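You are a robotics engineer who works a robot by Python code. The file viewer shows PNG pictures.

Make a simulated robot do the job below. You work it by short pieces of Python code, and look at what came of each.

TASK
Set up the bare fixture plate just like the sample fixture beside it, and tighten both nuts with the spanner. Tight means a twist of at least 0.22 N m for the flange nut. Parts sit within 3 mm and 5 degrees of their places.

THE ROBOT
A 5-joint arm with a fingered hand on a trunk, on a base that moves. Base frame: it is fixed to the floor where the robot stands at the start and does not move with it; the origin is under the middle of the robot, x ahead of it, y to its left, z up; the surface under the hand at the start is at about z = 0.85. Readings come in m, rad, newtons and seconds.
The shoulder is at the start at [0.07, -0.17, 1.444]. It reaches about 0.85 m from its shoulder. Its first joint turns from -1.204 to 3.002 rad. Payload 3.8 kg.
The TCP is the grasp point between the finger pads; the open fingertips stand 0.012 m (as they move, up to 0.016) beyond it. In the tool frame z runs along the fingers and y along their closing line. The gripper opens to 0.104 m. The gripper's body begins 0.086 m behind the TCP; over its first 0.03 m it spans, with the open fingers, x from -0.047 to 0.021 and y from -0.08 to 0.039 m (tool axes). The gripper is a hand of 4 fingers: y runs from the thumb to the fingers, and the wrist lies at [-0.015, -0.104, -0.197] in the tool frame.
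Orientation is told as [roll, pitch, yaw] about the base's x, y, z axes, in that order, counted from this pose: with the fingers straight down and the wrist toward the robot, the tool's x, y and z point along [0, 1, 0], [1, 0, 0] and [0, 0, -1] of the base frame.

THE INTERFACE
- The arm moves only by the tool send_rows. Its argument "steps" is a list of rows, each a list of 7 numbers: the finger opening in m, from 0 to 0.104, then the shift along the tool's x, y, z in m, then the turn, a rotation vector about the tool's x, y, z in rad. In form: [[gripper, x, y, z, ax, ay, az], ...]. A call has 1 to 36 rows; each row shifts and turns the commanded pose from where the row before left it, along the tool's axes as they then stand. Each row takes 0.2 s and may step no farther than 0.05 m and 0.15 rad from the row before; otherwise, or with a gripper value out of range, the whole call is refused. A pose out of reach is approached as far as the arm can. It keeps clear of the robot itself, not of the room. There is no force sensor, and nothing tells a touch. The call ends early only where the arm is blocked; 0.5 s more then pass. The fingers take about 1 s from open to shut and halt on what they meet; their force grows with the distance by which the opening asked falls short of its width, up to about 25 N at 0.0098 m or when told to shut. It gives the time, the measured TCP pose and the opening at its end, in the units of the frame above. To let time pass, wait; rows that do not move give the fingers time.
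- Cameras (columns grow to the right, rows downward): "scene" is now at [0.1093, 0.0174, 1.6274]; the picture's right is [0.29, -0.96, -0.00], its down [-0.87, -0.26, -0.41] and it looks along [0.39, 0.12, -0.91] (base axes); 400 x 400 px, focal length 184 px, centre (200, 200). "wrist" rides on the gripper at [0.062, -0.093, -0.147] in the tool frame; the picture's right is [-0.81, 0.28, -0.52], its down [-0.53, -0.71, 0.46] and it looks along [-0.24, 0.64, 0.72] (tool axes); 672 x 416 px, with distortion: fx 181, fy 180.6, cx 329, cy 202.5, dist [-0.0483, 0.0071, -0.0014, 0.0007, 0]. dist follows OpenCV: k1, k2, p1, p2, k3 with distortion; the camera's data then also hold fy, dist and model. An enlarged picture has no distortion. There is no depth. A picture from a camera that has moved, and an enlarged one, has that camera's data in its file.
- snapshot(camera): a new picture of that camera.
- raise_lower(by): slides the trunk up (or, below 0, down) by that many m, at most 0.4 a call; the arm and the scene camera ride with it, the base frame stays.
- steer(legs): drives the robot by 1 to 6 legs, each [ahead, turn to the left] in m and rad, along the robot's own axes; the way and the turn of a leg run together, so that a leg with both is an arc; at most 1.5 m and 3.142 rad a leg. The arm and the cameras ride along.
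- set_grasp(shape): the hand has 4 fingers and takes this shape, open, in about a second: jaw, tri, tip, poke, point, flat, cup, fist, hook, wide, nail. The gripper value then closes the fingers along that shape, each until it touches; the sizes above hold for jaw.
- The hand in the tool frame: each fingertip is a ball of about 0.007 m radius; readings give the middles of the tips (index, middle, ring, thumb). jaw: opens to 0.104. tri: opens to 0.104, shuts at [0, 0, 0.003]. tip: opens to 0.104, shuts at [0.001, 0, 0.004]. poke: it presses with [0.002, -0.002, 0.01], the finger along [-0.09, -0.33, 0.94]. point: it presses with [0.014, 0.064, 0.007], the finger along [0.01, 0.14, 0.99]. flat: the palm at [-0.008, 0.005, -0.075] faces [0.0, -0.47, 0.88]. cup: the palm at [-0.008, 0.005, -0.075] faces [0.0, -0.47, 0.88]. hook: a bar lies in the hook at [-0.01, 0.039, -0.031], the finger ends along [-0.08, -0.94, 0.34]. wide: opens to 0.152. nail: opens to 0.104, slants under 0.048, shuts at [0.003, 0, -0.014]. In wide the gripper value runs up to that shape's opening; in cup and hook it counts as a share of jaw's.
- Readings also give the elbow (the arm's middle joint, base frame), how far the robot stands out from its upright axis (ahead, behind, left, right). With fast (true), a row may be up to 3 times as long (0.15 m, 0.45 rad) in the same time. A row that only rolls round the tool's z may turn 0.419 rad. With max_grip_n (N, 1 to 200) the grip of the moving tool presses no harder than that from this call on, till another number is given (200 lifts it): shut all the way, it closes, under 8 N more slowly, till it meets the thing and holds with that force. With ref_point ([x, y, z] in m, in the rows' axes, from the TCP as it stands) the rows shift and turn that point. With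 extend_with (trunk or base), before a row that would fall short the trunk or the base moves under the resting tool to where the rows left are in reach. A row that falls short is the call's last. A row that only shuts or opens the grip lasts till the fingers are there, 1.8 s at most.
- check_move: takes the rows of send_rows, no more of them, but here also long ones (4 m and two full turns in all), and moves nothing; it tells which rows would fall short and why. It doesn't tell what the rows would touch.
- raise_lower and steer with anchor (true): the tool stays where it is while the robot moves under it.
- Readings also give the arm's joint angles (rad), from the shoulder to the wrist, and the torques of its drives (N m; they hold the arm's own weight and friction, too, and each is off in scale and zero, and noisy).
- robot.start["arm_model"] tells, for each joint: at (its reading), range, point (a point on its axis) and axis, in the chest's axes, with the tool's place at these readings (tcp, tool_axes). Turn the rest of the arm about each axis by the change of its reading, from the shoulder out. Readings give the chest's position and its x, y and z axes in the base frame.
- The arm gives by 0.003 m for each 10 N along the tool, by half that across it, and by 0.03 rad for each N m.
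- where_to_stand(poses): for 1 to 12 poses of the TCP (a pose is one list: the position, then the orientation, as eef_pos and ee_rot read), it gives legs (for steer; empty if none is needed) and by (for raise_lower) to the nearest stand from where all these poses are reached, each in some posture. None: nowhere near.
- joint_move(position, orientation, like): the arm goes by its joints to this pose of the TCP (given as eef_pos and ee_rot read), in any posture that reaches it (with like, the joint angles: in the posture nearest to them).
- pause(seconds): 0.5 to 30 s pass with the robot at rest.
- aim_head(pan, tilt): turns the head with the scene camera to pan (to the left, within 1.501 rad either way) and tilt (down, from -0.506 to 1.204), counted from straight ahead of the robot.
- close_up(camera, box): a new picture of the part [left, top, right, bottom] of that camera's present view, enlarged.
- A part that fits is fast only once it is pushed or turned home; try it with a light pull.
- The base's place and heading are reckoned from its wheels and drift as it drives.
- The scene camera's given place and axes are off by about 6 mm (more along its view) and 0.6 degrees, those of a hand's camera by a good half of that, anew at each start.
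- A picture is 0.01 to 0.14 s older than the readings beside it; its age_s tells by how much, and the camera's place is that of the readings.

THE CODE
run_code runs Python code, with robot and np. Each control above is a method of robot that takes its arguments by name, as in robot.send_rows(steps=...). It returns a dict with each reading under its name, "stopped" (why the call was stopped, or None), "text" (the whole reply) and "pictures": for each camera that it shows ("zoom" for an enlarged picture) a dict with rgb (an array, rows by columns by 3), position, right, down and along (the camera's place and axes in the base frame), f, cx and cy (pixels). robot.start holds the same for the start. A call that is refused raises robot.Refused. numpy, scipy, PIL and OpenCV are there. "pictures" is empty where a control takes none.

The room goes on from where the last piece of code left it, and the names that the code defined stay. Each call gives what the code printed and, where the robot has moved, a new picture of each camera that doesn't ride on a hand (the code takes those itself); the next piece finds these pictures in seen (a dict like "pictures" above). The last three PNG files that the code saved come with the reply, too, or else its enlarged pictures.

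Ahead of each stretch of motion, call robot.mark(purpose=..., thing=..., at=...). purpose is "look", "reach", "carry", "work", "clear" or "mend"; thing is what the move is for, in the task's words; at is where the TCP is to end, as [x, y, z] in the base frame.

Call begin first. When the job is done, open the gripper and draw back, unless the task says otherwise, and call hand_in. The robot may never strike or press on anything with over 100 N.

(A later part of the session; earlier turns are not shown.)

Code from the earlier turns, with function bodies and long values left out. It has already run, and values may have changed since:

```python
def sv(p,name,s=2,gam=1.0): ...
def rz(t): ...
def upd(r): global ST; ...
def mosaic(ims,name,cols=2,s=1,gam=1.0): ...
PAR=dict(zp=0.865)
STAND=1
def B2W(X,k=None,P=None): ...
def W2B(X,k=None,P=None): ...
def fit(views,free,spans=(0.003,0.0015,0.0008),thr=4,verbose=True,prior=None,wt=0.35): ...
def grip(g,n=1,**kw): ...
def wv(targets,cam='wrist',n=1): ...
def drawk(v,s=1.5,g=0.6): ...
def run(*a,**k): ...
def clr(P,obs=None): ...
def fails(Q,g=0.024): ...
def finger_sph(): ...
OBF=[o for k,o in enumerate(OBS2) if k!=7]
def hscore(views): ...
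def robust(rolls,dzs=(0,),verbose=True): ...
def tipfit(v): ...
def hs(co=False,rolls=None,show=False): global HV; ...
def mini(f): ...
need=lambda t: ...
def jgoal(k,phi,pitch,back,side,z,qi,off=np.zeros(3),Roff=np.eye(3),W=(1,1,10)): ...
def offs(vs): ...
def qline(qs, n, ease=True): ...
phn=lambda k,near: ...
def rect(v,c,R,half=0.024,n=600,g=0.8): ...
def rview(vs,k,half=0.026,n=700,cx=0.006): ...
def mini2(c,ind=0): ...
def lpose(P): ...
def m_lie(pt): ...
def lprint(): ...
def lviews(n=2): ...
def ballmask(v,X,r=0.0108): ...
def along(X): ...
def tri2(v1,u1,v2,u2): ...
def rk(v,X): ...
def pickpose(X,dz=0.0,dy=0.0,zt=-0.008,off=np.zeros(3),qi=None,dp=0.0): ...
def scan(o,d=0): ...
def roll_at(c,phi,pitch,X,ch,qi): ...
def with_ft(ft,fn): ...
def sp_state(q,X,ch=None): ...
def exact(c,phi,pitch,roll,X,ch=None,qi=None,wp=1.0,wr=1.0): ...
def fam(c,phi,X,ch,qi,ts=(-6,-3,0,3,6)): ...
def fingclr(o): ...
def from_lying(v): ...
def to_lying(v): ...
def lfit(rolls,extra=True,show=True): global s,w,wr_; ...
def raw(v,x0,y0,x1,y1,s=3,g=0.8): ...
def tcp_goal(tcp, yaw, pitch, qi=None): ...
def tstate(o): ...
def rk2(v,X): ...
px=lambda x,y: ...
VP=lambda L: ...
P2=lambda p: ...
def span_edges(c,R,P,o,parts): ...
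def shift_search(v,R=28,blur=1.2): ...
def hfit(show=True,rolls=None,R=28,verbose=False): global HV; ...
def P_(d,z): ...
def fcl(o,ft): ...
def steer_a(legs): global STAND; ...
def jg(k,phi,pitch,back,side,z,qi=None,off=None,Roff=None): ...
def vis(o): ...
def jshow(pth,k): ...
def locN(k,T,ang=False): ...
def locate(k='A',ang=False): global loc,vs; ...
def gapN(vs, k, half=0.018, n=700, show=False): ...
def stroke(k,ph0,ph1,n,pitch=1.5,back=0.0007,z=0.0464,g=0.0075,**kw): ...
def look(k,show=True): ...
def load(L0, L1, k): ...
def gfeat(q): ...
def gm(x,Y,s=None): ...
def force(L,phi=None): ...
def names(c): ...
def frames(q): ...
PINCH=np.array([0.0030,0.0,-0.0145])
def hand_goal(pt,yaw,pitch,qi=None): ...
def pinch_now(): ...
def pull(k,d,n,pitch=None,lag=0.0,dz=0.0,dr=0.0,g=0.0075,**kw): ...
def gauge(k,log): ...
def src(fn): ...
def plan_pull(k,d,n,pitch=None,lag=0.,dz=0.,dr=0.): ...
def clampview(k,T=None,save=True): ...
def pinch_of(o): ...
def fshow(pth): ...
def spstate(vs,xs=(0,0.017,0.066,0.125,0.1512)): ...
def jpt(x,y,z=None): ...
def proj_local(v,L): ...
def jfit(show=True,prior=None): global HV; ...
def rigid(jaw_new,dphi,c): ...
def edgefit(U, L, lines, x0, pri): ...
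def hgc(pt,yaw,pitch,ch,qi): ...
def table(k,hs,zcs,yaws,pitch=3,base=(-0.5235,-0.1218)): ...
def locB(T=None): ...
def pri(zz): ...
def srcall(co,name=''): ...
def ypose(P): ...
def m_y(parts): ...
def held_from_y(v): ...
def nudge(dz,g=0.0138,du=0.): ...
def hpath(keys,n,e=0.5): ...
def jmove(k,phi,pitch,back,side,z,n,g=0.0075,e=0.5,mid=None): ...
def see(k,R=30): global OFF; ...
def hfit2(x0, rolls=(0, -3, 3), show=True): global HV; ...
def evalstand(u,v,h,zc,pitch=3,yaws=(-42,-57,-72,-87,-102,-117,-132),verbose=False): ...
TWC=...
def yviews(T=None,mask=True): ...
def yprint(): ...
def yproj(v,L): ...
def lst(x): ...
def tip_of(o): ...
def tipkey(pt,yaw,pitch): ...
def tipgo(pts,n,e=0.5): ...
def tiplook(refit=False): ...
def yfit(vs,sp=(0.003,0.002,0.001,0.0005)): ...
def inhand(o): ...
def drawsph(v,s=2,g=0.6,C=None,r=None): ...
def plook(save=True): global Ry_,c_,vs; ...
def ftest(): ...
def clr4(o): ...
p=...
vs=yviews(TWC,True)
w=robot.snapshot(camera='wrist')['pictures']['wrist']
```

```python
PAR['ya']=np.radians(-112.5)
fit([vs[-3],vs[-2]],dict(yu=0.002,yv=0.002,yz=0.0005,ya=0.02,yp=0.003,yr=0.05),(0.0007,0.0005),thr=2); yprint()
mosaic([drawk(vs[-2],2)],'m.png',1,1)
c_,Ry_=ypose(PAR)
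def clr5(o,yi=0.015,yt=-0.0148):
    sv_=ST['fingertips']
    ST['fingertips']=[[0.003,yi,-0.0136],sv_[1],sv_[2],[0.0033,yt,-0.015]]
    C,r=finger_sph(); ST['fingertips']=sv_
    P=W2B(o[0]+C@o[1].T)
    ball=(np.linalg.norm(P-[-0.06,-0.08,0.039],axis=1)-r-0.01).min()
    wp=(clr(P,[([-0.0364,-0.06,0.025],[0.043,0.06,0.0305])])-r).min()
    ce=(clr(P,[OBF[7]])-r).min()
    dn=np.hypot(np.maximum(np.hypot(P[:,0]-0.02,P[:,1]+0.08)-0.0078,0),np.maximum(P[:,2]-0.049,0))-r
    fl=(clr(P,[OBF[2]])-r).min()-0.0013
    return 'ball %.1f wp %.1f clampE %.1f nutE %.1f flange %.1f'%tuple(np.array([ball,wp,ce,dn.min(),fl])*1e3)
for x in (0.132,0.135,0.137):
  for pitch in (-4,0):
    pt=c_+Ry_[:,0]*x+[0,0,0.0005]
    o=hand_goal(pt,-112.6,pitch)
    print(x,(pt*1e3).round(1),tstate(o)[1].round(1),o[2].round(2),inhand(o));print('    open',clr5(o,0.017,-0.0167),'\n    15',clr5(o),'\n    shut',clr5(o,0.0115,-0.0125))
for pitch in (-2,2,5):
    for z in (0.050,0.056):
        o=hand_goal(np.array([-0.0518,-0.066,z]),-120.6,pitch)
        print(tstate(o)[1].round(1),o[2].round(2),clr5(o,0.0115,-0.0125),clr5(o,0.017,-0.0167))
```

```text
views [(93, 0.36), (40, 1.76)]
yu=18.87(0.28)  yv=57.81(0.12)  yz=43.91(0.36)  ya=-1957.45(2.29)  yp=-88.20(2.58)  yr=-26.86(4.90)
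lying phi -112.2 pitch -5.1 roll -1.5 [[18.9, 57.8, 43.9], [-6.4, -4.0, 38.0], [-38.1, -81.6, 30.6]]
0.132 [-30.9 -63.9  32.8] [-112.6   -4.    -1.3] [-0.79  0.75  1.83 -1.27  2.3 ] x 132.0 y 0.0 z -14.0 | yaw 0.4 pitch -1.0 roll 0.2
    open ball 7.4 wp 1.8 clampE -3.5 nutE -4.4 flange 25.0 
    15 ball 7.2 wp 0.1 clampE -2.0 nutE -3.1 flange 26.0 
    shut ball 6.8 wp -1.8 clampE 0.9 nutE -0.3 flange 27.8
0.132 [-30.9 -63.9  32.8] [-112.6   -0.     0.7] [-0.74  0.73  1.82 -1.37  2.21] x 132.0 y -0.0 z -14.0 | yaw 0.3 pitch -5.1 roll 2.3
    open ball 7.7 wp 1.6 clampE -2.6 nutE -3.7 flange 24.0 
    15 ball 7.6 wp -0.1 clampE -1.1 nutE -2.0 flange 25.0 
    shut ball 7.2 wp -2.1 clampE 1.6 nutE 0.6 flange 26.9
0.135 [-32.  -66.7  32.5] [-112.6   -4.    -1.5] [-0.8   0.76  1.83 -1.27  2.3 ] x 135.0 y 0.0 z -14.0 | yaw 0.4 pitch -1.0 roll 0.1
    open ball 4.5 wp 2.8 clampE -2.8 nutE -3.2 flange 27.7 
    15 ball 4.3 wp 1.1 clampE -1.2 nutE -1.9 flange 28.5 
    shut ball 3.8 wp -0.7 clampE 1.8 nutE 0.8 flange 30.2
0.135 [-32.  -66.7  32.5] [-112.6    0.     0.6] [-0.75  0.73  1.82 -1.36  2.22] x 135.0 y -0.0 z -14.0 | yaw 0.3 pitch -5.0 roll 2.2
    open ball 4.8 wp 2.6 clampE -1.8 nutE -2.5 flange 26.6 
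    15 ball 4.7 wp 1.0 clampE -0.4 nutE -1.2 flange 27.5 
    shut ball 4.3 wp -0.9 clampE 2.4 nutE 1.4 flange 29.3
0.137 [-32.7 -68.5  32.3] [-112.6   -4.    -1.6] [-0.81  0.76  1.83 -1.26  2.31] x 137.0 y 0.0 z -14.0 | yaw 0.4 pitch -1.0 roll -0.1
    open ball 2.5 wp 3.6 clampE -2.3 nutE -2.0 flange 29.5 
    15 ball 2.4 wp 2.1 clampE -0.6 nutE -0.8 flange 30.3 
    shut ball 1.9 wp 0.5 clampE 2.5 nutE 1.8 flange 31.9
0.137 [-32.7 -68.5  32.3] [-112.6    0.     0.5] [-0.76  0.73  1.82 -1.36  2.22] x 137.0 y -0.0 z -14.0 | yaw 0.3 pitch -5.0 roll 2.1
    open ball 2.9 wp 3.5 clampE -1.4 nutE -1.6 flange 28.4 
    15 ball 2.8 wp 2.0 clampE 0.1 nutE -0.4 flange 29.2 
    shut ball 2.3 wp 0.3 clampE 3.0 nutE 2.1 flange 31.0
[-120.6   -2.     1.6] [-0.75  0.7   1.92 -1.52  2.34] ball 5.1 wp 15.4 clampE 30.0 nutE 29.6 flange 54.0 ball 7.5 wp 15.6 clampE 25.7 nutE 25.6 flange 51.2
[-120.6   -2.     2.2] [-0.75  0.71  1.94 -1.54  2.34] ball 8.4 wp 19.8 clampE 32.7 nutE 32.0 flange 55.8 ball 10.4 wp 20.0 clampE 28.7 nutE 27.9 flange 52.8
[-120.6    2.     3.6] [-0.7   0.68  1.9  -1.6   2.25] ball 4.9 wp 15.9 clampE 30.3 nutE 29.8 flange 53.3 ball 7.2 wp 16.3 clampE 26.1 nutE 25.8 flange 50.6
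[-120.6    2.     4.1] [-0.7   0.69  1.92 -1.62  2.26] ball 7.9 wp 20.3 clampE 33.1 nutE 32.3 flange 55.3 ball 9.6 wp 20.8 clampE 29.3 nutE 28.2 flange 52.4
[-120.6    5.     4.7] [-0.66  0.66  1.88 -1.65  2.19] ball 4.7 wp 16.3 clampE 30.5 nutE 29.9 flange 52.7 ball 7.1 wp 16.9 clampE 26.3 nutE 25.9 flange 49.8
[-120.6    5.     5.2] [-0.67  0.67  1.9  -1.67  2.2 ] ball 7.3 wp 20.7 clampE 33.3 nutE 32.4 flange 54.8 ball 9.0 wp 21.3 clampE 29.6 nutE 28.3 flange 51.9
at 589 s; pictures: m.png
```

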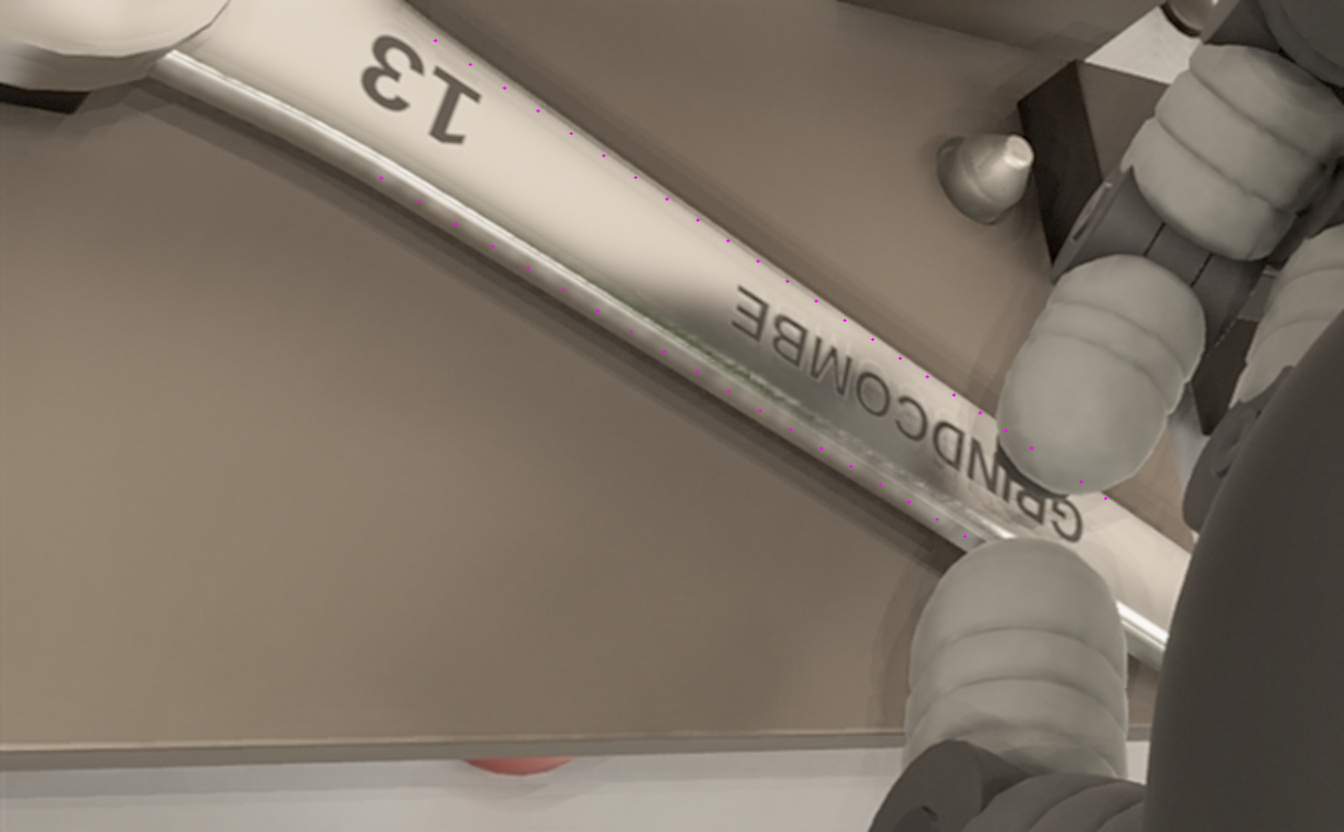

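```python
for x in (0.134,0.137):
  for yaw in (-112,-117,-122):
    for push in (0,0.002,0.003):
        pt=c_+Ry_[:,0]*x+[0,0,0.0005]-Ry_[:,1]*push
        o=hand_goal(pt,yaw,-1)
        print(x,yaw,push,(pt*1e3).round(1),'roll %.1f'%tstate(o)[1][2],'|',clr5(o,0.0143,-0.0141),'|',clr5(o,0.0115,-0.0125))
```

```text
0.134 -112 0 [-31.6 -65.8  32.6] roll 0.0 | ball 5.2 wp 0.1 clampE -0.5 nutE -1.5 flange 26.8 | ball 4.9 wp -1.3 clampE 1.8 nutE 0.7 flange 28.4
0.134 -112 0.002 [-33.5 -65.   32.7] roll -0.2 | ball 5.4 wp 1.9 clampE 1.1 nutE -0.1 flange 27.9 | ball 5.2 wp 0.5 clampE 3.5 nutE 2.3 flange 29.5
0.134 -112 0.003 [-34.4 -64.6  32.7] roll -0.2 | ball 5.5 wp 2.8 clampE 1.9 nutE 0.7 flange 28.4 | ball 5.4 wp 1.4 clampE 4.3 nutE 3.1 flange 30.1
0.134 -117 0 [-31.6 -65.8  32.6] roll 1.5 | ball 7.3 wp -0.5 clampE 1.4 nutE 1.2 flange 30.5 | ball 7.1 wp -1.9 clampE 3.5 nutE 3.0 flange 31.7
0.134 -117 0.002 [-33.5 -65.   32.7] roll 1.3 | ball 7.2 wp 1.3 clampE 2.9 nutE 2.5 flange 31.5 | ball 7.1 wp -0.1 clampE 5.2 nutE 4.5 flange 32.8
0.134 -117 0.003 [-34.4 -64.6  32.7] roll 1.2 | ball 7.3 wp 2.2 clampE 3.7 nutE 3.2 flange 32.0 | ball 7.1 wp 0.8 clampE 6.0 nutE 5.3 flange 33.4
0.134 -122 0 [-31.6 -65.8  32.6] roll 3.0 | ball 9.1 wp -1.2 clampE 3.5 nutE 4.1 flange 34.2 | ball 8.9 wp -2.5 clampE 5.5 nutE 5.9 flange 35.2
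0.134 -122 0.002 [-33.5 -65.   32.7] roll 2.8 | ball 9.1 wp 0.6 clampE 5.0 nutE 5.6 flange 35.2 | ball 8.8 wp -0.7 clampE 7.1 nutE 7.3 flange 36.2
0.134 -122 0.003 [-34.4 -64.6  32.7] roll 2.7 | ball 9.1 wp 1.5 clampE 5.8 nutE 6.2 flange 35.7 | ball 8.7 wp 0.2 clampE 7.9 nutE 8.0 flange 36.8
0.137 -112 0 [-32.7 -68.5  32.3] roll -0.1 | ball 2.3 wp 1.6 clampE 0.3 nutE -0.3 flange 29.4 | ball 2.0 wp 0.4 clampE 2.7 nutE 1.8 flange 30.8
0.137 -112 0.002 [-34.6 -67.8  32.4] roll -0.3 | ball 2.5 wp 3.1 clampE 2.0 nutE 1.1 flange 30.4 | ball 2.4 wp 1.9 clampE 4.4 nutE 3.3 flange 31.9
0.137 -112 0.003 [-35.5 -67.4  32.4] roll -0.4 | ball 2.6 wp 4.0 clampE 2.8 nutE 1.8 flange 30.9 | ball 2.5 wp 2.7 clampE 5.2 nutE 4.1 flange 32.4
0.137 -117 0 [-32.7 -68.5  32.3] roll 1.4 | ball 4.4 wp 0.7 clampE 2.2 nutE 2.7 flange 33.1 | ball 4.2 wp -0.4 clampE 4.4 nutE 4.4 flange 34.3
0.137 -117 0.002 [-34.6 -67.8  32.4] roll 1.2 | ball 4.3 wp 2.4 clampE 3.8 nutE 4.0 flange 34.0 | ball 4.2 wp 1.1 clampE 6.1 nutE 5.9 flange 35.3
0.137 -117 0.003 [-35.5 -67.4  32.4] roll 1.1 | ball 4.4 wp 3.3 clampE 4.6 nutE 4.7 flange 34.5 | ball 4.2 wp 2.0 clampE 7.0 nutE 6.6 flange 35.8
0.137 -122 0 [-32.7 -68.5  32.3] roll 2.9 | ball 6.2 wp -0.2 clampE 4.3 nutE 6.0 flange 36.9 | ball 6.0 wp -1.3 clampE 6.4 nutE 7.5 flange 37.7
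0.137 -122 0.002 [-34.6 -67.8  32.4] roll 2.7 | ball 6.2 wp 1.6 clampE 5.9 nutE 7.3 flange 37.8 | ball 5.9 wp 0.4 clampE 8.0 nutE 8.8 flange 38.7
0.137 -122 0.003 [-35.5 -67.4  32.4] roll 2.7 | ball 6.2 wp 2.6 clampE 6.7 nutE 7.9 flange 38.2 | ball 5.8 wp 1.3 clampE 8.9 nutE 9.5 flange 39.2
at 589 s; pictures: none, as the robot has not moved
```

```python
robot.mark(purpose='mend',thing='spanner: pinch its overhanging neck',at=B2W(np.array([-0.034,-0.07,0.018])).tolist())
COR=np.array([0.0012,-0.0004,0.0003])
pt=c_+Ry_[:,0]*0.136+[0,0,0.0005]-Ry_[:,1]*0.001;print(pt)
p=hpath([(np.array([-0.029,-0.048,0.0525]),-118.5,2.5),(np.r_[pt[:2]+[0.0005,0.002],0.047]+COR,-117,-1),(np.r_[pt[:2],0.041]+COR,-117,-1)],8)
for o in p: print((pinch_of(o)*1e3).round(1),tstate(o)[1].round(1),clr5(o,0.017,-0.0167))
assert not fails([o[2] for o in p],0.018)[0]
run(p,0.018)
def plook2(sp=(0.001,0.0005),pri=dict(yu=0.001,yv=0.001,yz=0.0005,ya=0.01,yp=0.003,yr=0.02)):
    global vs,c_,Ry_
    vs=yviews(TWC,True)
    fit([vs[-3],vs[-2]],pri,sp,thr=2); yprint()
    c_,Ry_=ypose(PAR)
    p_,R_=vs[0].toolb(PAR)
    o=[B2W(p_),rz(PAR['sa%d'%STAND])@R_]
    ft=np.array(ST['fingertips'])
    print('pinch vis',((p_+R_@PINCH)*1e3).round(1),'cmd',(pinch_now()*1e3).round(1),inhand(o),clr5(o,ft[0,1],ft[3,1]))
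    print((ft[[0,3]]*1e3).round(1).tolist())
    ww=wv([(pinch_now()+[0.002,0.004,0.0],0.028,['sholes'])],'wrist')
    mosaic([drawk(vs[-3],1),drawk(vs[-2],1),drawk(vs[-1],1),drawsph(ww[0],1)],'m.png',2,1)
ftest();plook2()
```

```text
[-0.0333 -0.0672  0.0325]
[-24.6 -25.3  54.6] [-120.4    6.3    6.2] ball 39.0 wp 12.9 clampE 14.0 nutE 26.8 flange 21.1
[-25.9 -31.5  54.2] [-119.9    5.4    6. ] ball 34.9 wp 12.6 clampE 12.7 nutE 22.0 flange 22.1
[-27.4 -38.8  53.6] [-119.3    4.1    5.7] ball 30.7 wp 12.0 clampE 12.2 nutE 16.6 flange 23.0
[-28.8 -46.6  52.7] [-118.6    2.7    5.2] ball 27.2 wp 11.3 clampE 11.5 nutE 11.7 flange 24.0
[-30.1 -55.2  51.4] [-117.8    1.     4.3] ball 19.6 wp 10.5 clampE 10.4 nutE 7.5 flange 26.6
[-31.1 -62.8  49.2] [-117.1   -0.6    3.3] ball 11.9 wp 9.0 clampE 8.4 nutE 5.3 flange 30.1
[-31.8 -66.4  46. ] [-117.    -1.     2.7] ball 7.7 wp 6.9 clampE 6.2 nutE 4.7 flange 31.9
[-32.1 -67.6  41.3] [-117.    -1.     2.3] ball 5.5 wp 4.8 clampE 3.4 nutE 3.4 flange 32.0
t 591.5 bench mm [-32.7 -70.3  26.3] err mm [ 0.1  0.  -0.5] rot err [ 2.  2. -0.] yaw -27.0 tilt 2.4 open 0.0184 chest z 1.4566 tq [-2.89, 6.97, 2.81, -0.48, 0.02]
dt [ 0.36 -0.36  0.4  -0.05 -0.04] F [ 1.5 -0.1 -1.2] dq [-0.0017 -0.003   0.0005  0.0028  0.001 ]
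views [(122, 0.47), (30, 0.58), (4, 0.5)]

views [(93, 0.41), (52, 1.2)]
yu=18.59(0.30)  yv=57.35(0.08)  yz=44.09(0.33)  ya=-1957.63(1.88)  yp=-88.07(2.41)  yr=-32.60(4.91)
lying phi -112.2 pitch -5.0 roll -1.9 [[18.6, 57.3, 44.1], [-6.7, -4.4, 38.2], [-38.4, -82.1, 30.8]]
pinch vis [-33.1 -67.4  40.5] cmd [-32.1 -67.6  41.3] x 135.4 y 0.3 z -6.2 | yaw 4.7 pitch -4.0 roll 4.1 ball 5.4 wp 5.6 clampE 3.9 nutE 3.9 flange 32.6
[[3.2, 17.1, -14.7], [3.1, -17.0, -15.1]]
at 591 s; pictures: scene, m.png
```

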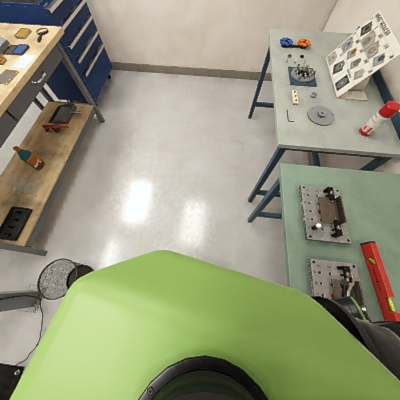

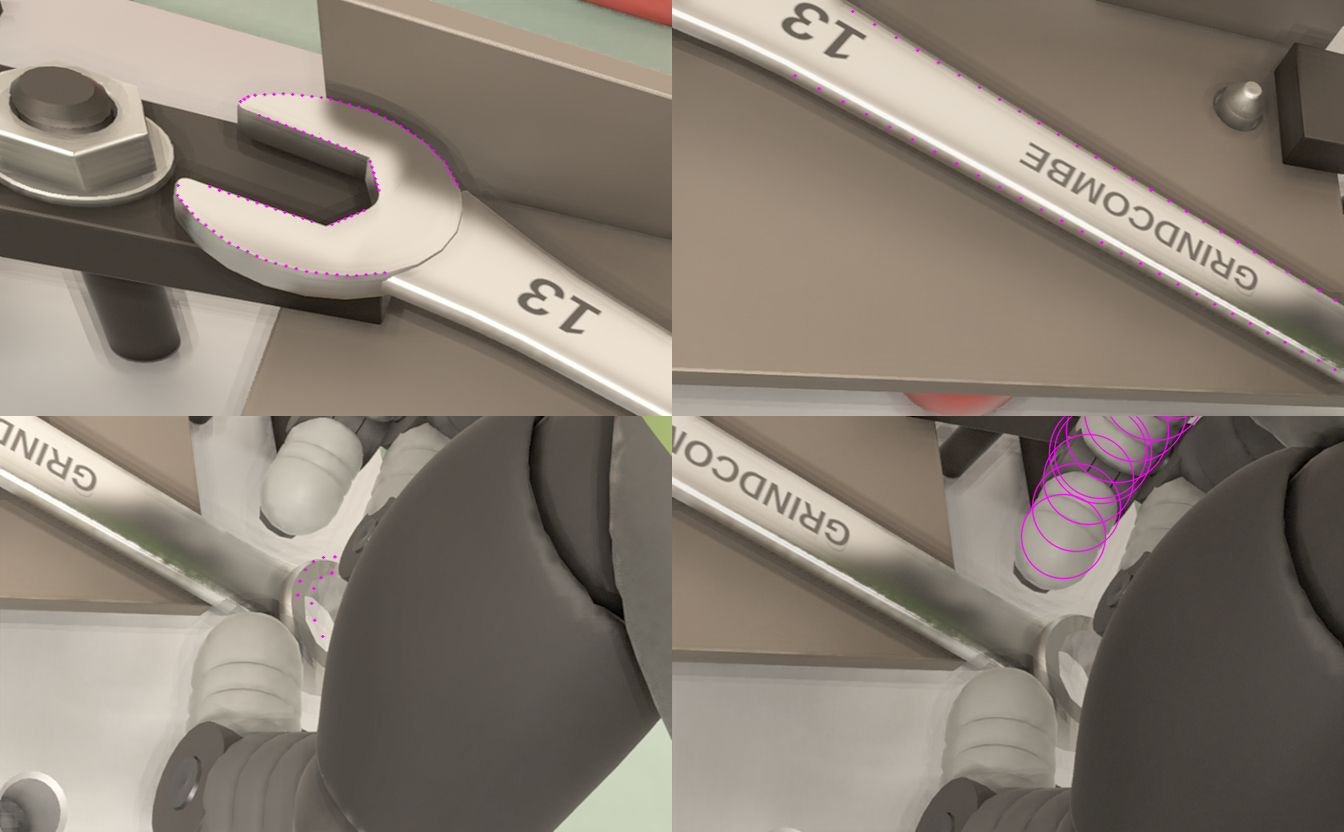

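```python
p=hpath([(np.array([-0.0329,-0.0673,0.0331]),-117,-1)],4)
run(p,0.018)
ftest();plook2()
```

```text
t 592.7 bench mm [-33.  -70.5  18.5] err mm [ 0.8 -0.6 -0.1] rot err [3. 2. 1.] yaw -26.9 tilt 1.7 open 0.0184 chest z 1.4566 tq [-3.77, 7.5, 2.91, -0.33, 0.03]
dt [-0.51  0.13  0.51  0.08 -0.03] F [ 1.2 -0.3 -0.7] dq [-0.002   0.0007  0.0012  0.004   0.0022]
views [(124, 0.46), (30, 0.32), (4, 0.26)]

views [(93, 0.37), (53, 1.01)]
yu=18.43(0.30)  yv=57.33(0.09)  yz=44.29(0.32)  ya=-1956.51(1.91)  yp=-87.18(2.38)  yr=-34.45(4.79)
lying phi -112.1 pitch -5.0 roll -2.0 [[18.4, 57.3, 44.3], [-6.8, -4.5, 38.5], [-38.5, -82.1, 31.1]]
pinch vis [-33.6 -66.8  32.8] cmd [-33.  -67.5  33. ] x 135.2 y 1.3 z -14.1 | yaw 4.8 pitch -3.8 roll 3.4 ball 6.0 wp 4.0 clampE 1.1 nutE 1.5 flange 31.7
[[3.2, 17.1, -14.7], [3.1, -17.0, -15.1]]
at 593 s; pictures: scene, m.png
```

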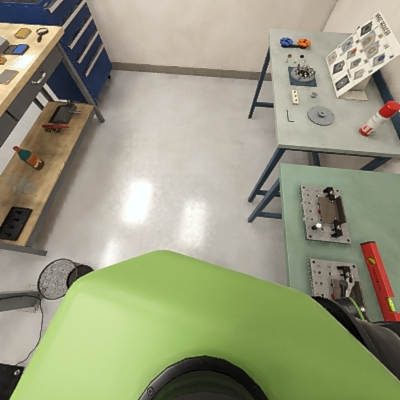

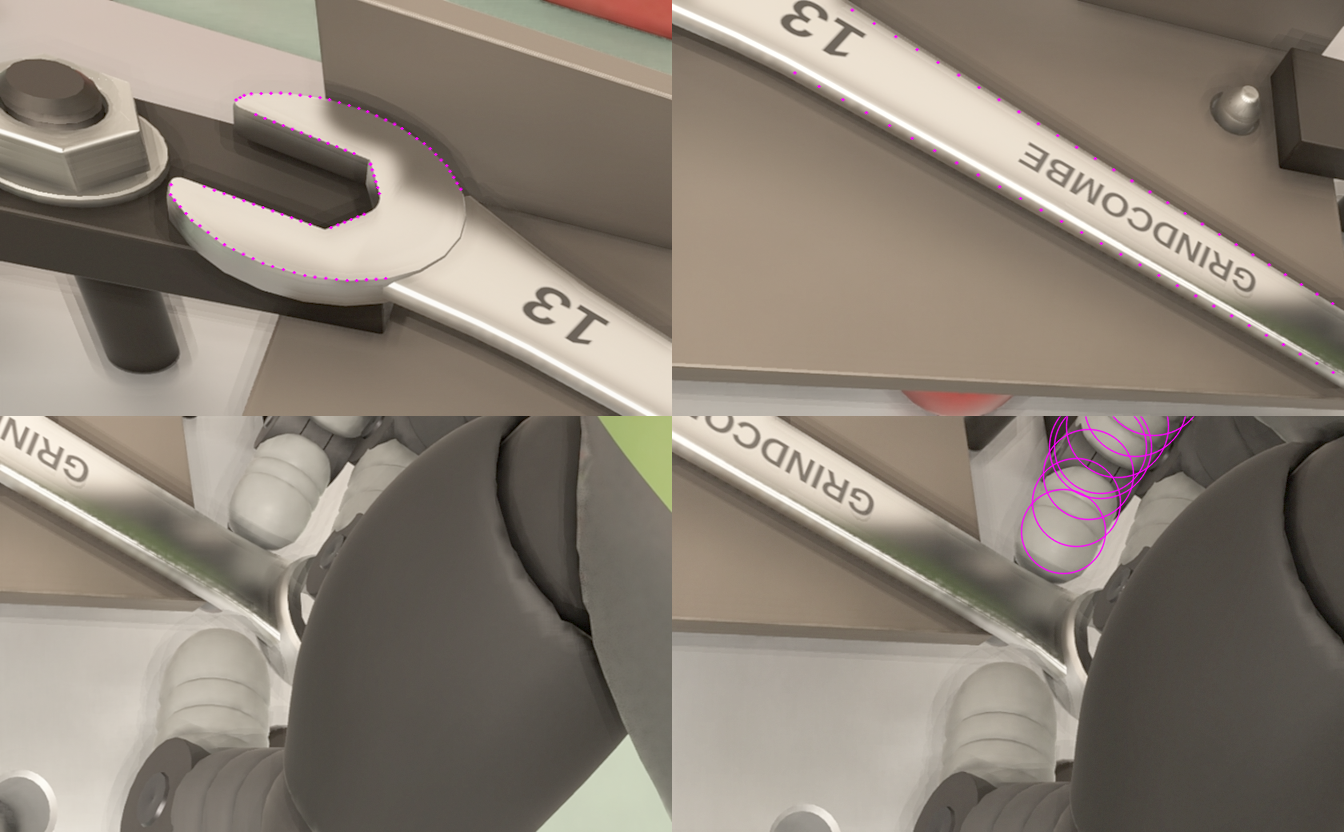

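```python
grip(0.0075,max_grip_n=3)
PAR['ya']-=np.radians(0.8)
ftest();plook2()
```

```text
t 593.6 bench mm [-32.7 -70.6  18.5] err mm [ 1.2 -0.5  0. ] rot err [3. 3. 3.] yaw -26.8 tilt 1.7 open 0.0118 chest z 1.4566 tq [-3.23, 7.38, 2.44, -0.44, 0.06]
tips [[2.8, 13.2, -13.6], [-7.6, -3.7, -50.6], [-24.9, -6.8, -58.0], [2.5, -12.6, -14.9]]
dt [ 0.06  0.02  0.05 -0.03 -0.  ] F [ 0.1  0.  -0.3] dq [-0.004   0.0007  0.0012  0.004   0.0002]
views [(122, 0.5), (30, 0.44), (4, 0.25)]

views [(93, 0.26), (53, 1.61)]
yu=18.36(0.28)  yv=57.23(0.08)  yz=44.35(0.30)  ya=-1968.32(1.86)  yp=-86.19(2.36)  yr=-36.50(4.56)
lying phi -112.8 pitch -4.9 roll -2.1 [[18.4, 57.2, 44.3], [-7.6, -4.3, 38.6], [-40.2, -81.6, 31.3]]
pinch vis [-33.3 -66.9  33. ] cmd [-33.  -67.5  33. ] x 134.9 y -0.6 z -14.3 | yaw 3.9 pitch -3.8 roll 3.5 ball 5.4 wp 0.0 clampE 3.8 nutE 3.7 flange 33.0
[[2.8, 13.2, -13.6], [2.5, -12.6, -14.9]]
at 594 s; pictures: scene, m.png
```

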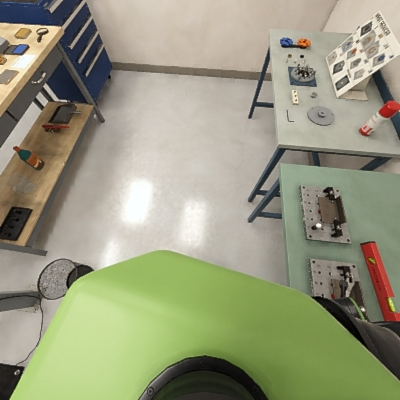

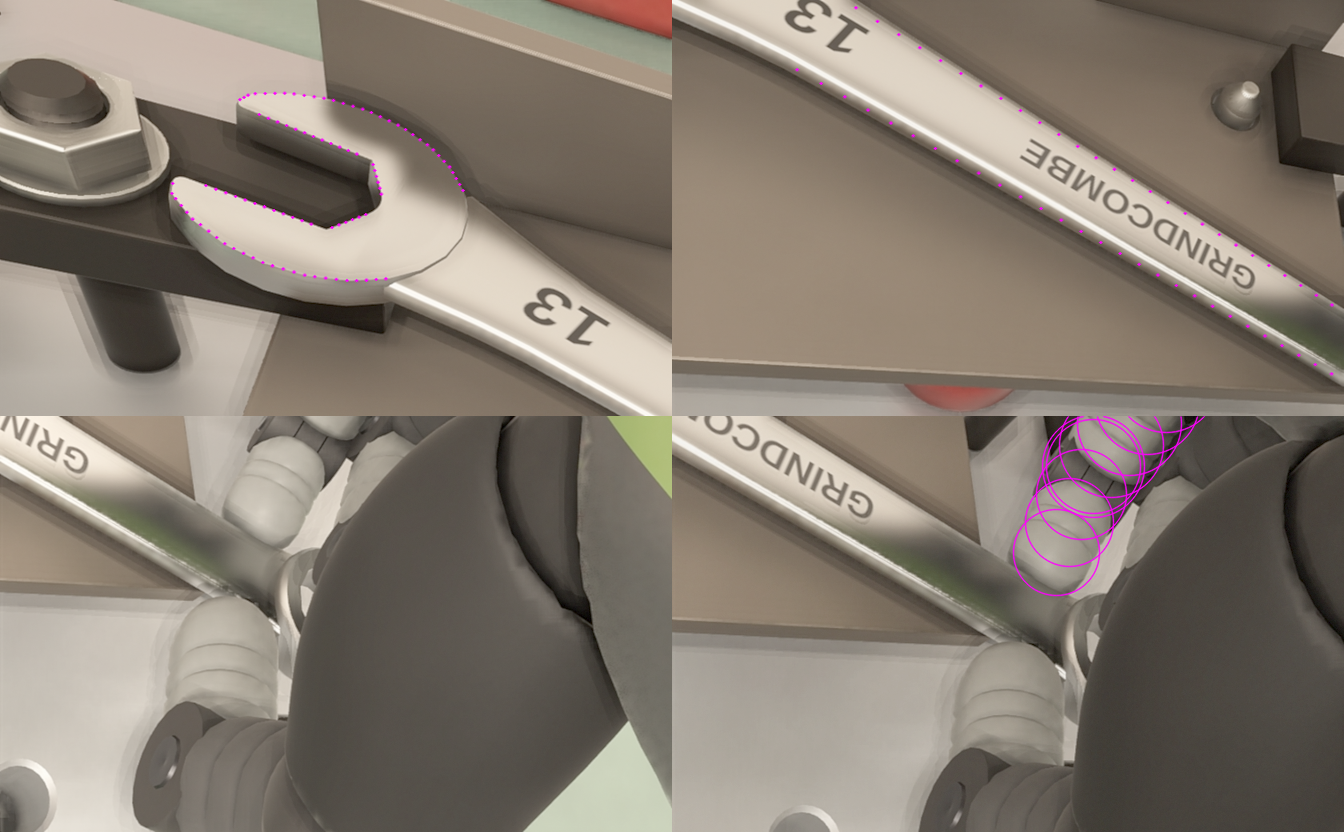

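```python
robot.mark(purpose='mend',thing='spanner: rest its ring on the ball post for a pinch at its middle',at=B2W(np.array([-0.051,-0.07,0.036])).tolist())
p=hpath([(np.array([-0.0316,-0.0698,0.0378]),-116.5,-0.2),(np.array([-0.0312,-0.0705,0.046]),-116,1.5),(np.array([-0.0325,-0.0705,0.0555]),-116,3)],7)
for o in p: print((pinch_of(o)*1e3).round(1),tstate(o)[1].round(1))
assert not fails([o[2] for o in p],0.0075)[0]
run(p,0.0075)
PAR.update(yu=0.0175,yv=0.0548,yz=0.0442,ya=np.radians(-112.3),yp=np.radians(4.3),yr=0.01)
ftest();plook2((0.003,0.002,0.001,0.0005),dict(yu=0.003,yv=0.002,yz=0.001,ya=0.02,yp=0.01,yr=0.04))
```

```text
[-32.3 -68.7  34.9] [-116.8   -0.7    1.7]
[-31.6 -69.8  37.9] [-116.5   -0.2    2.2]
[-31.3 -70.3  41.8] [-116.2    0.6    2.9]
[-31.2 -70.5  46. ] [-116.     1.5    3.6]
[-31.5 -70.5  49.9] [-116.     2.2    4.3]
[-32.  -70.5  53.2] [-116.     2.7    4.7]
[-32.5 -70.5  55.5] [-116.    3.    5.]
t 595.5 bench mm [-33.7 -74.   41.1] err mm [-0.7  0.4 -0.2] rot err [-0.  2. -2.] yaw -26.0 tilt 5.8 open 0.0118 chest z 1.4566 tq [-2.79, 7.62, 2.26, -0.48, 0.02]
dt [ 0.24  0.22 -0.22  0.01 -0.05] F [-0.8  0.   0.5] dq [-0.0015 -0.0019  0.0027 -0.0022 -0.0003]
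views [(123, 0.47), (34, 0.38), (4, 0.37)]

views [(93, 0.38), (51, 1.14)]
yu=16.14(0.37)  yv=54.46(0.07)  yz=44.75(0.43)  ya=-1953.41(2.91)  yp=78.74(3.74)  yr=-1.02(5.63)
lying phi -111.9 pitch 4.5 roll -0.1 [[16.1, 54.5, 44.8], [-8.8, -7.5, 50.0], [-40.1, -85.4, 56.6]]
pinch vis [-34.5 -70.1  55.5] cmd [-32.5 -70.6  55.5] x 134.9 y 0.5 z -14.4 | yaw 4.3 pitch 1.2 roll 4.8 ball 7.8 wp 16.4 clampE 17.9 nutE 14.3 flange 39.0
[[2.8, 13.2, -13.6], [2.5, -13.1, -17.1]]
at 595 s; pictures: scene, m.png
```

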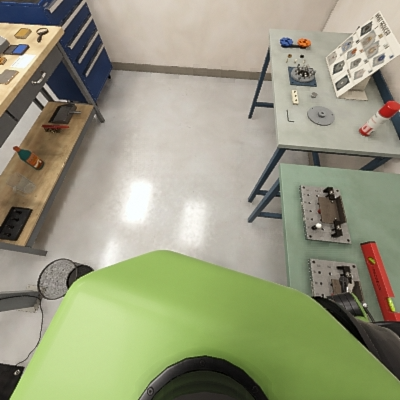

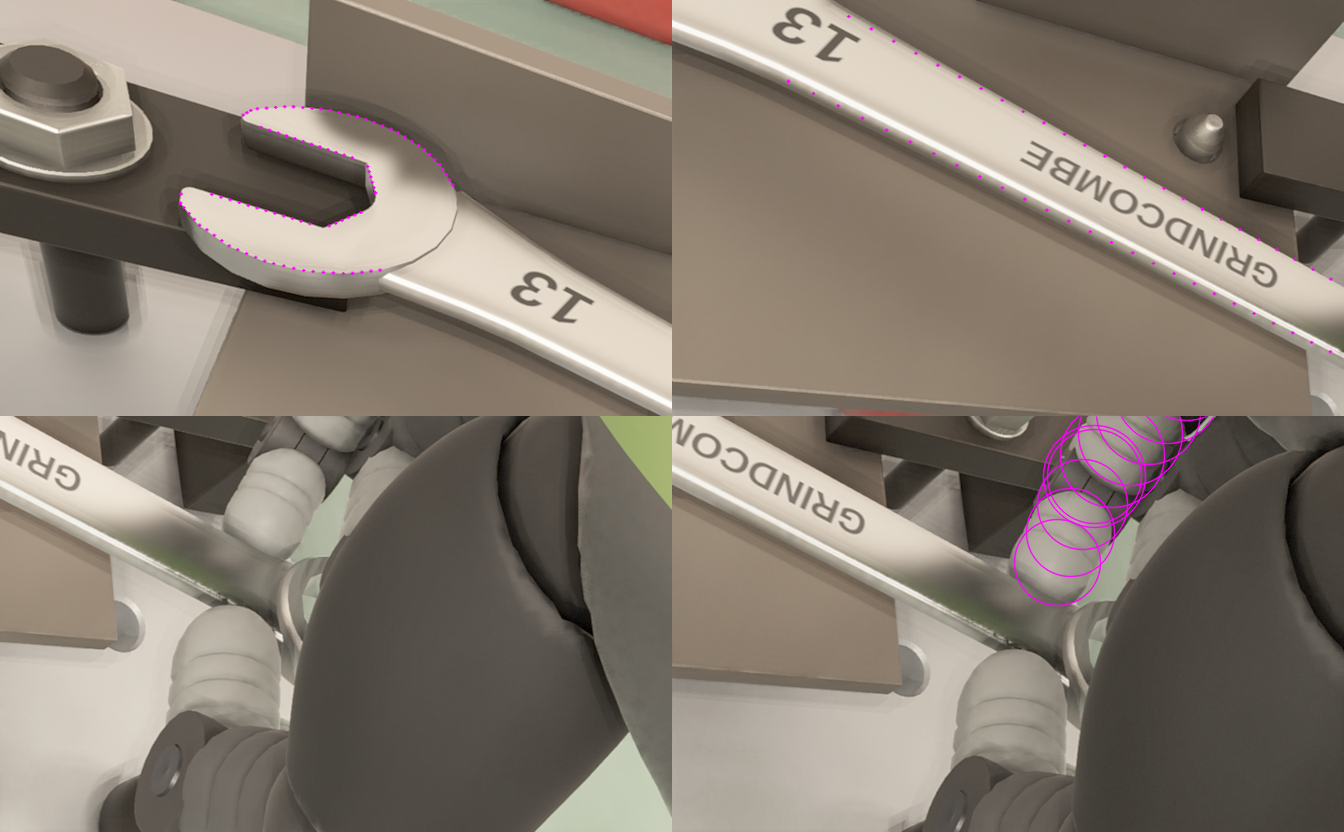

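```python
p=hpath([(np.array([-0.0508,-0.0661,0.0550]),-124.8,0.5)],6)
for o in p[-1:]: print((pinch_of(o)*1e3).round(1),tstate(o)[1].round(1),o[2].round(2),clr5(o,0.013,-0.013))
assert not fails([o[2] for o in p],0.0075)[0]
run(p,0.0075)
PAR.update(yu=0.017,yv=0.0498,yz=0.0445,ya=np.radians(-120.7),yp=np.radians(4.2),yr=0.0)
ftest();plook2((0.003,0.002,0.001,0.0005),dict(yu=0.003,yv=0.002,yz=0.001,ya=0.02,yp=0.01,yr=0.04))
```

```text
[-50.8 -66.1  55. ] [-124.8    0.5    4.9] [-0.68  0.67  1.9  -1.65  2.31] ball 8.0 wp 19.7 clampE 32.0 nutE 31.4 flange 56.2
t 597.2 bench mm [-53.1 -69.7  40.2] err mm [-1.5 -0.4 -0.4] rot err [ 1.  7. -1.] yaw -34.8 tilt 4.5 open 0.0118 chest z 1.4566 tq [-3.13, 7.76, 3.05, -0.61, 0.12]
dt [-0.26  0.62  0.28 -0.11  0.05] F [-0.2 -0.1 -1.7] dq [-0.001  -0.004   0.0002  0.0039  0.0008]
views [(125, 0.45), (30, 0.59), (4, 0.25)]

views [(71, 0.86), (55, 1.77)]
yu=14.57(0.68)  yv=51.05(0.09)  yz=43.50(0.79)  ya=-2048.40(3.54)  yp=24.13(4.88)  yr=-20.60(8.16)
lying phi -117.4 pitch 1.4 roll -1.2 [[14.6, 51.1, 43.5], [-16.2, -8.4, 45.1], [-54.9, -83.2, 47.2]]
pinch vis [-52.6 -65.4  53.9] cmd [-50.7 -66.2  55.1] x 135.2 y 5.6 z -6.9 | yaw 7.7 pitch 0.5 roll 5.7 ball 7.4 wp 19.0 clampE 32.9 nutE 32.6 flange 57.4
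[[2.8, 13.2, -13.6], [1.7, -13.5, -16.6]]
at 597 s; pictures: scene, m.png
```

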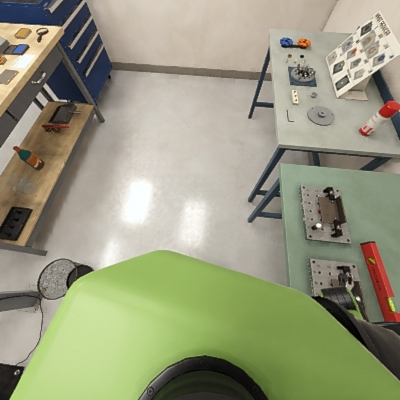

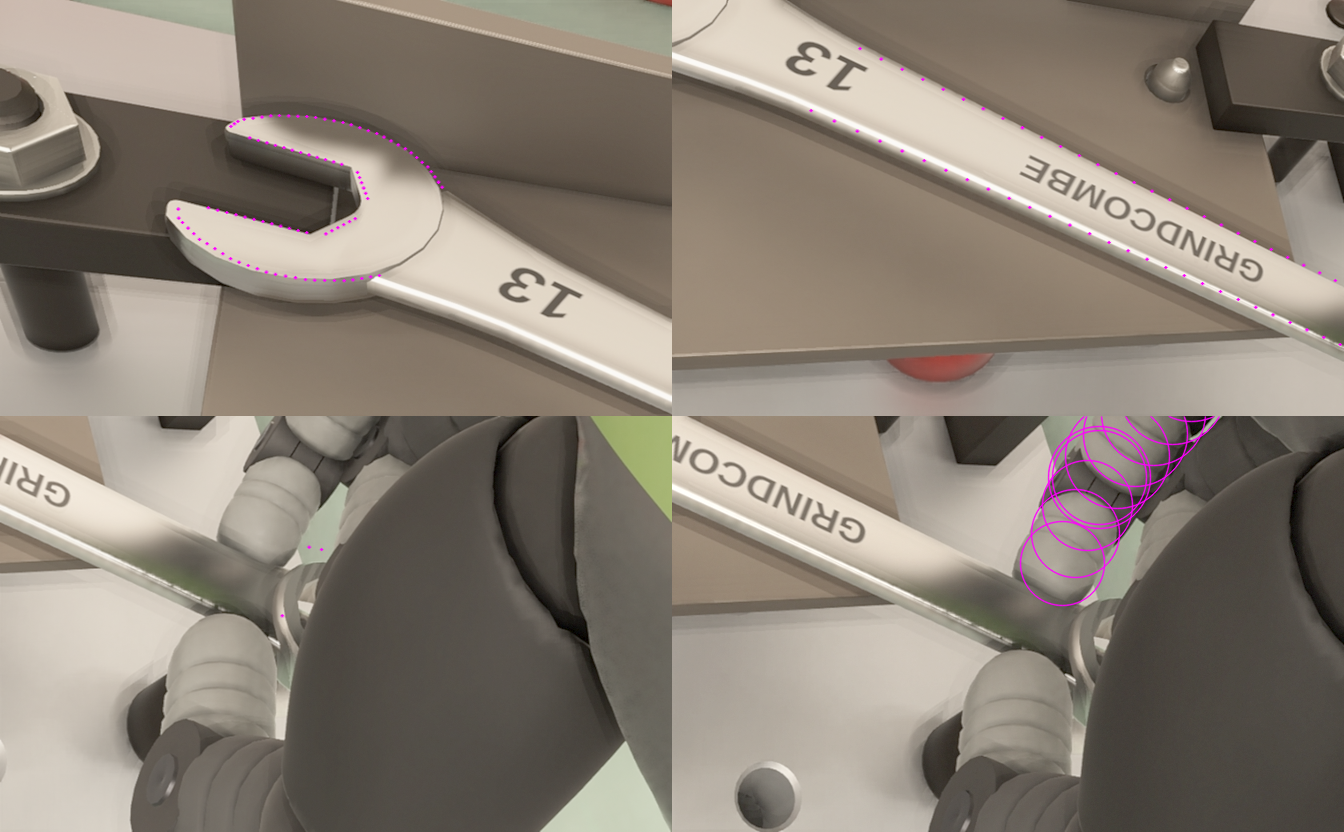

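```python
PAR.update(yu=0.0142,yv=0.0518,yz=0.0444,ya=np.radians(-119.7),yp=np.radians(3.9),yr=0.0)
fit([vs[-3],vs[-2]],dict(yu=0.001,yv=0.001,yz=0.0005,ya=0.01,yp=0.003,yr=0.03),(0.001,0.0007,0.0005),thr=2); yprint()
c_,Ry_=ypose(PAR)
p_,R_=vs[0].toolb(PAR); o=[B2W(p_),rz(PAR['sa%d'%STAND])@R_]; print(inhand(o))
mosaic([drawk(vs[-3],1),drawk(vs[-2],1)],'m.png',2,1)
```

```text
views [(93, 0.33), (53, 1.09)]
yu=13.80(0.29)  yv=51.65(0.04)  yz=44.49(0.33)  ya=-2084.90(1.84)  yp=68.83(2.37)  yr=-6.32(4.62)
lying phi -119.5 pitch 3.9 roll -0.4 [[13.8, 51.6, 44.5], [-19.1, -6.6, 49.1], [-60.3, -79.7, 54.9]]
x 135.0 y 0.3 z -14.4 | yaw 5.8 pitch 3.2 roll 4.9
at 597 s; pictures: m.png
```

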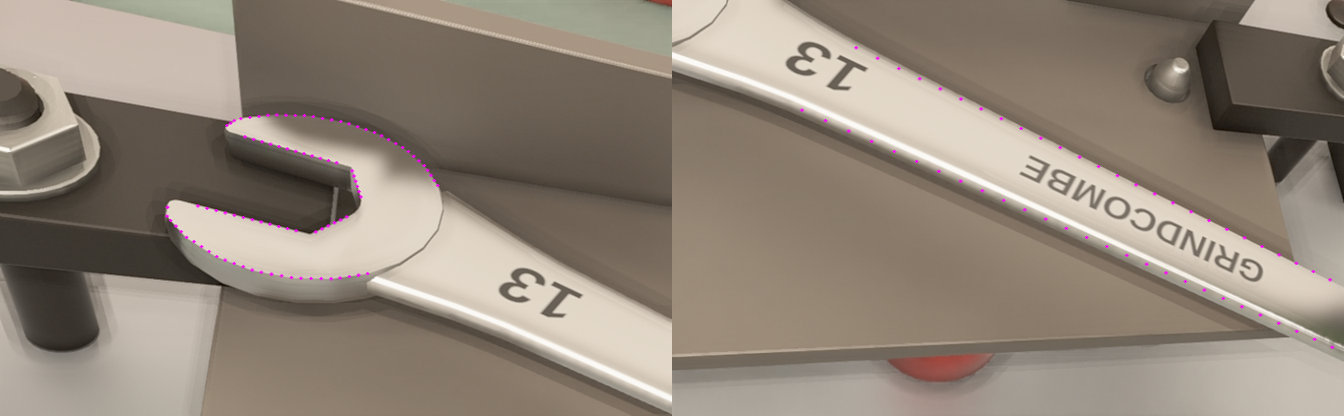

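```python
p=hpath([(np.array([-0.0506,-0.0666,0.0507]),-127,-1.0)],4)
for o in p[-1:]: print((pinch_of(o)*1e3).round(1),tstate(o)[1].round(1),o[2].round(2),clr5(o,0.013,-0.013))
assert not fails([o[2] for o in p],0.0075)[0]
run(p,0.0075)
PAR.update(yu=0.0155,yv=0.0508,yz=0.0440,ya=np.radians(-120.1),yp=np.radians(2.5),yr=0.0)
ftest();plook2((0.002,0.001,0.0005),dict(yu=0.002,yv=0.001,yz=0.0005,ya=0.01,yp=0.004,yr=0.03))
```

```text
[-50.6 -66.6  50.7] [-127.    -1.     4.5] [-0.68  0.66  1.89 -1.64  2.36] ball 5.7 wp 16.9 clampE 30.4 nutE 30.7 flange 57.0
t 598.4 bench mm [-53.  -69.7  35.7] err mm [-1.6 -0.2 -0.5] rot err [-6.  5.  0.] yaw -37.0 tilt 4.4 open 0.0118 chest z 1.4566 tq [-2.64, 6.81, 2.77, -0.38, 0.05]
dt [ 0.22 -0.32  0.    0.12 -0.02] F [ 0.2 -0.3  0.8] dq [ 0.0032 -0.0063 -0.0006 -0.0037 -0.0084]
views [(126, 0.47), (28, 0.59), (4, 0.33)]

views [(93, 0.33), (54, 1.31)]
yu=14.15(0.29)  yv=51.37(0.04)  yz=44.16(0.33)  ya=-2085.31(2.16)  yp=48.21(2.84)  yr=-1.97(4.87)
lying phi -119.5 pitch 2.8 roll -0.1 [[14.2, 51.4, 44.2], [-18.8, -6.9, 47.4], [-60.2, -80.1, 51.4]]
pinch vis [-52.3 -65.6  50.1] cmd [-50.6 -66.7  50.7] x 134.8 y 0.4 z -15.1 | yaw 7.9 pitch 2.9 roll 4.7 ball 5.1 wp 16.5 clampE 31.7 nutE 32.0 flange 57.9
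[[2.8, 13.2, -13.6], [1.7, -13.5, -16.6]]
at 598 s; pictures: scene, m.png
```

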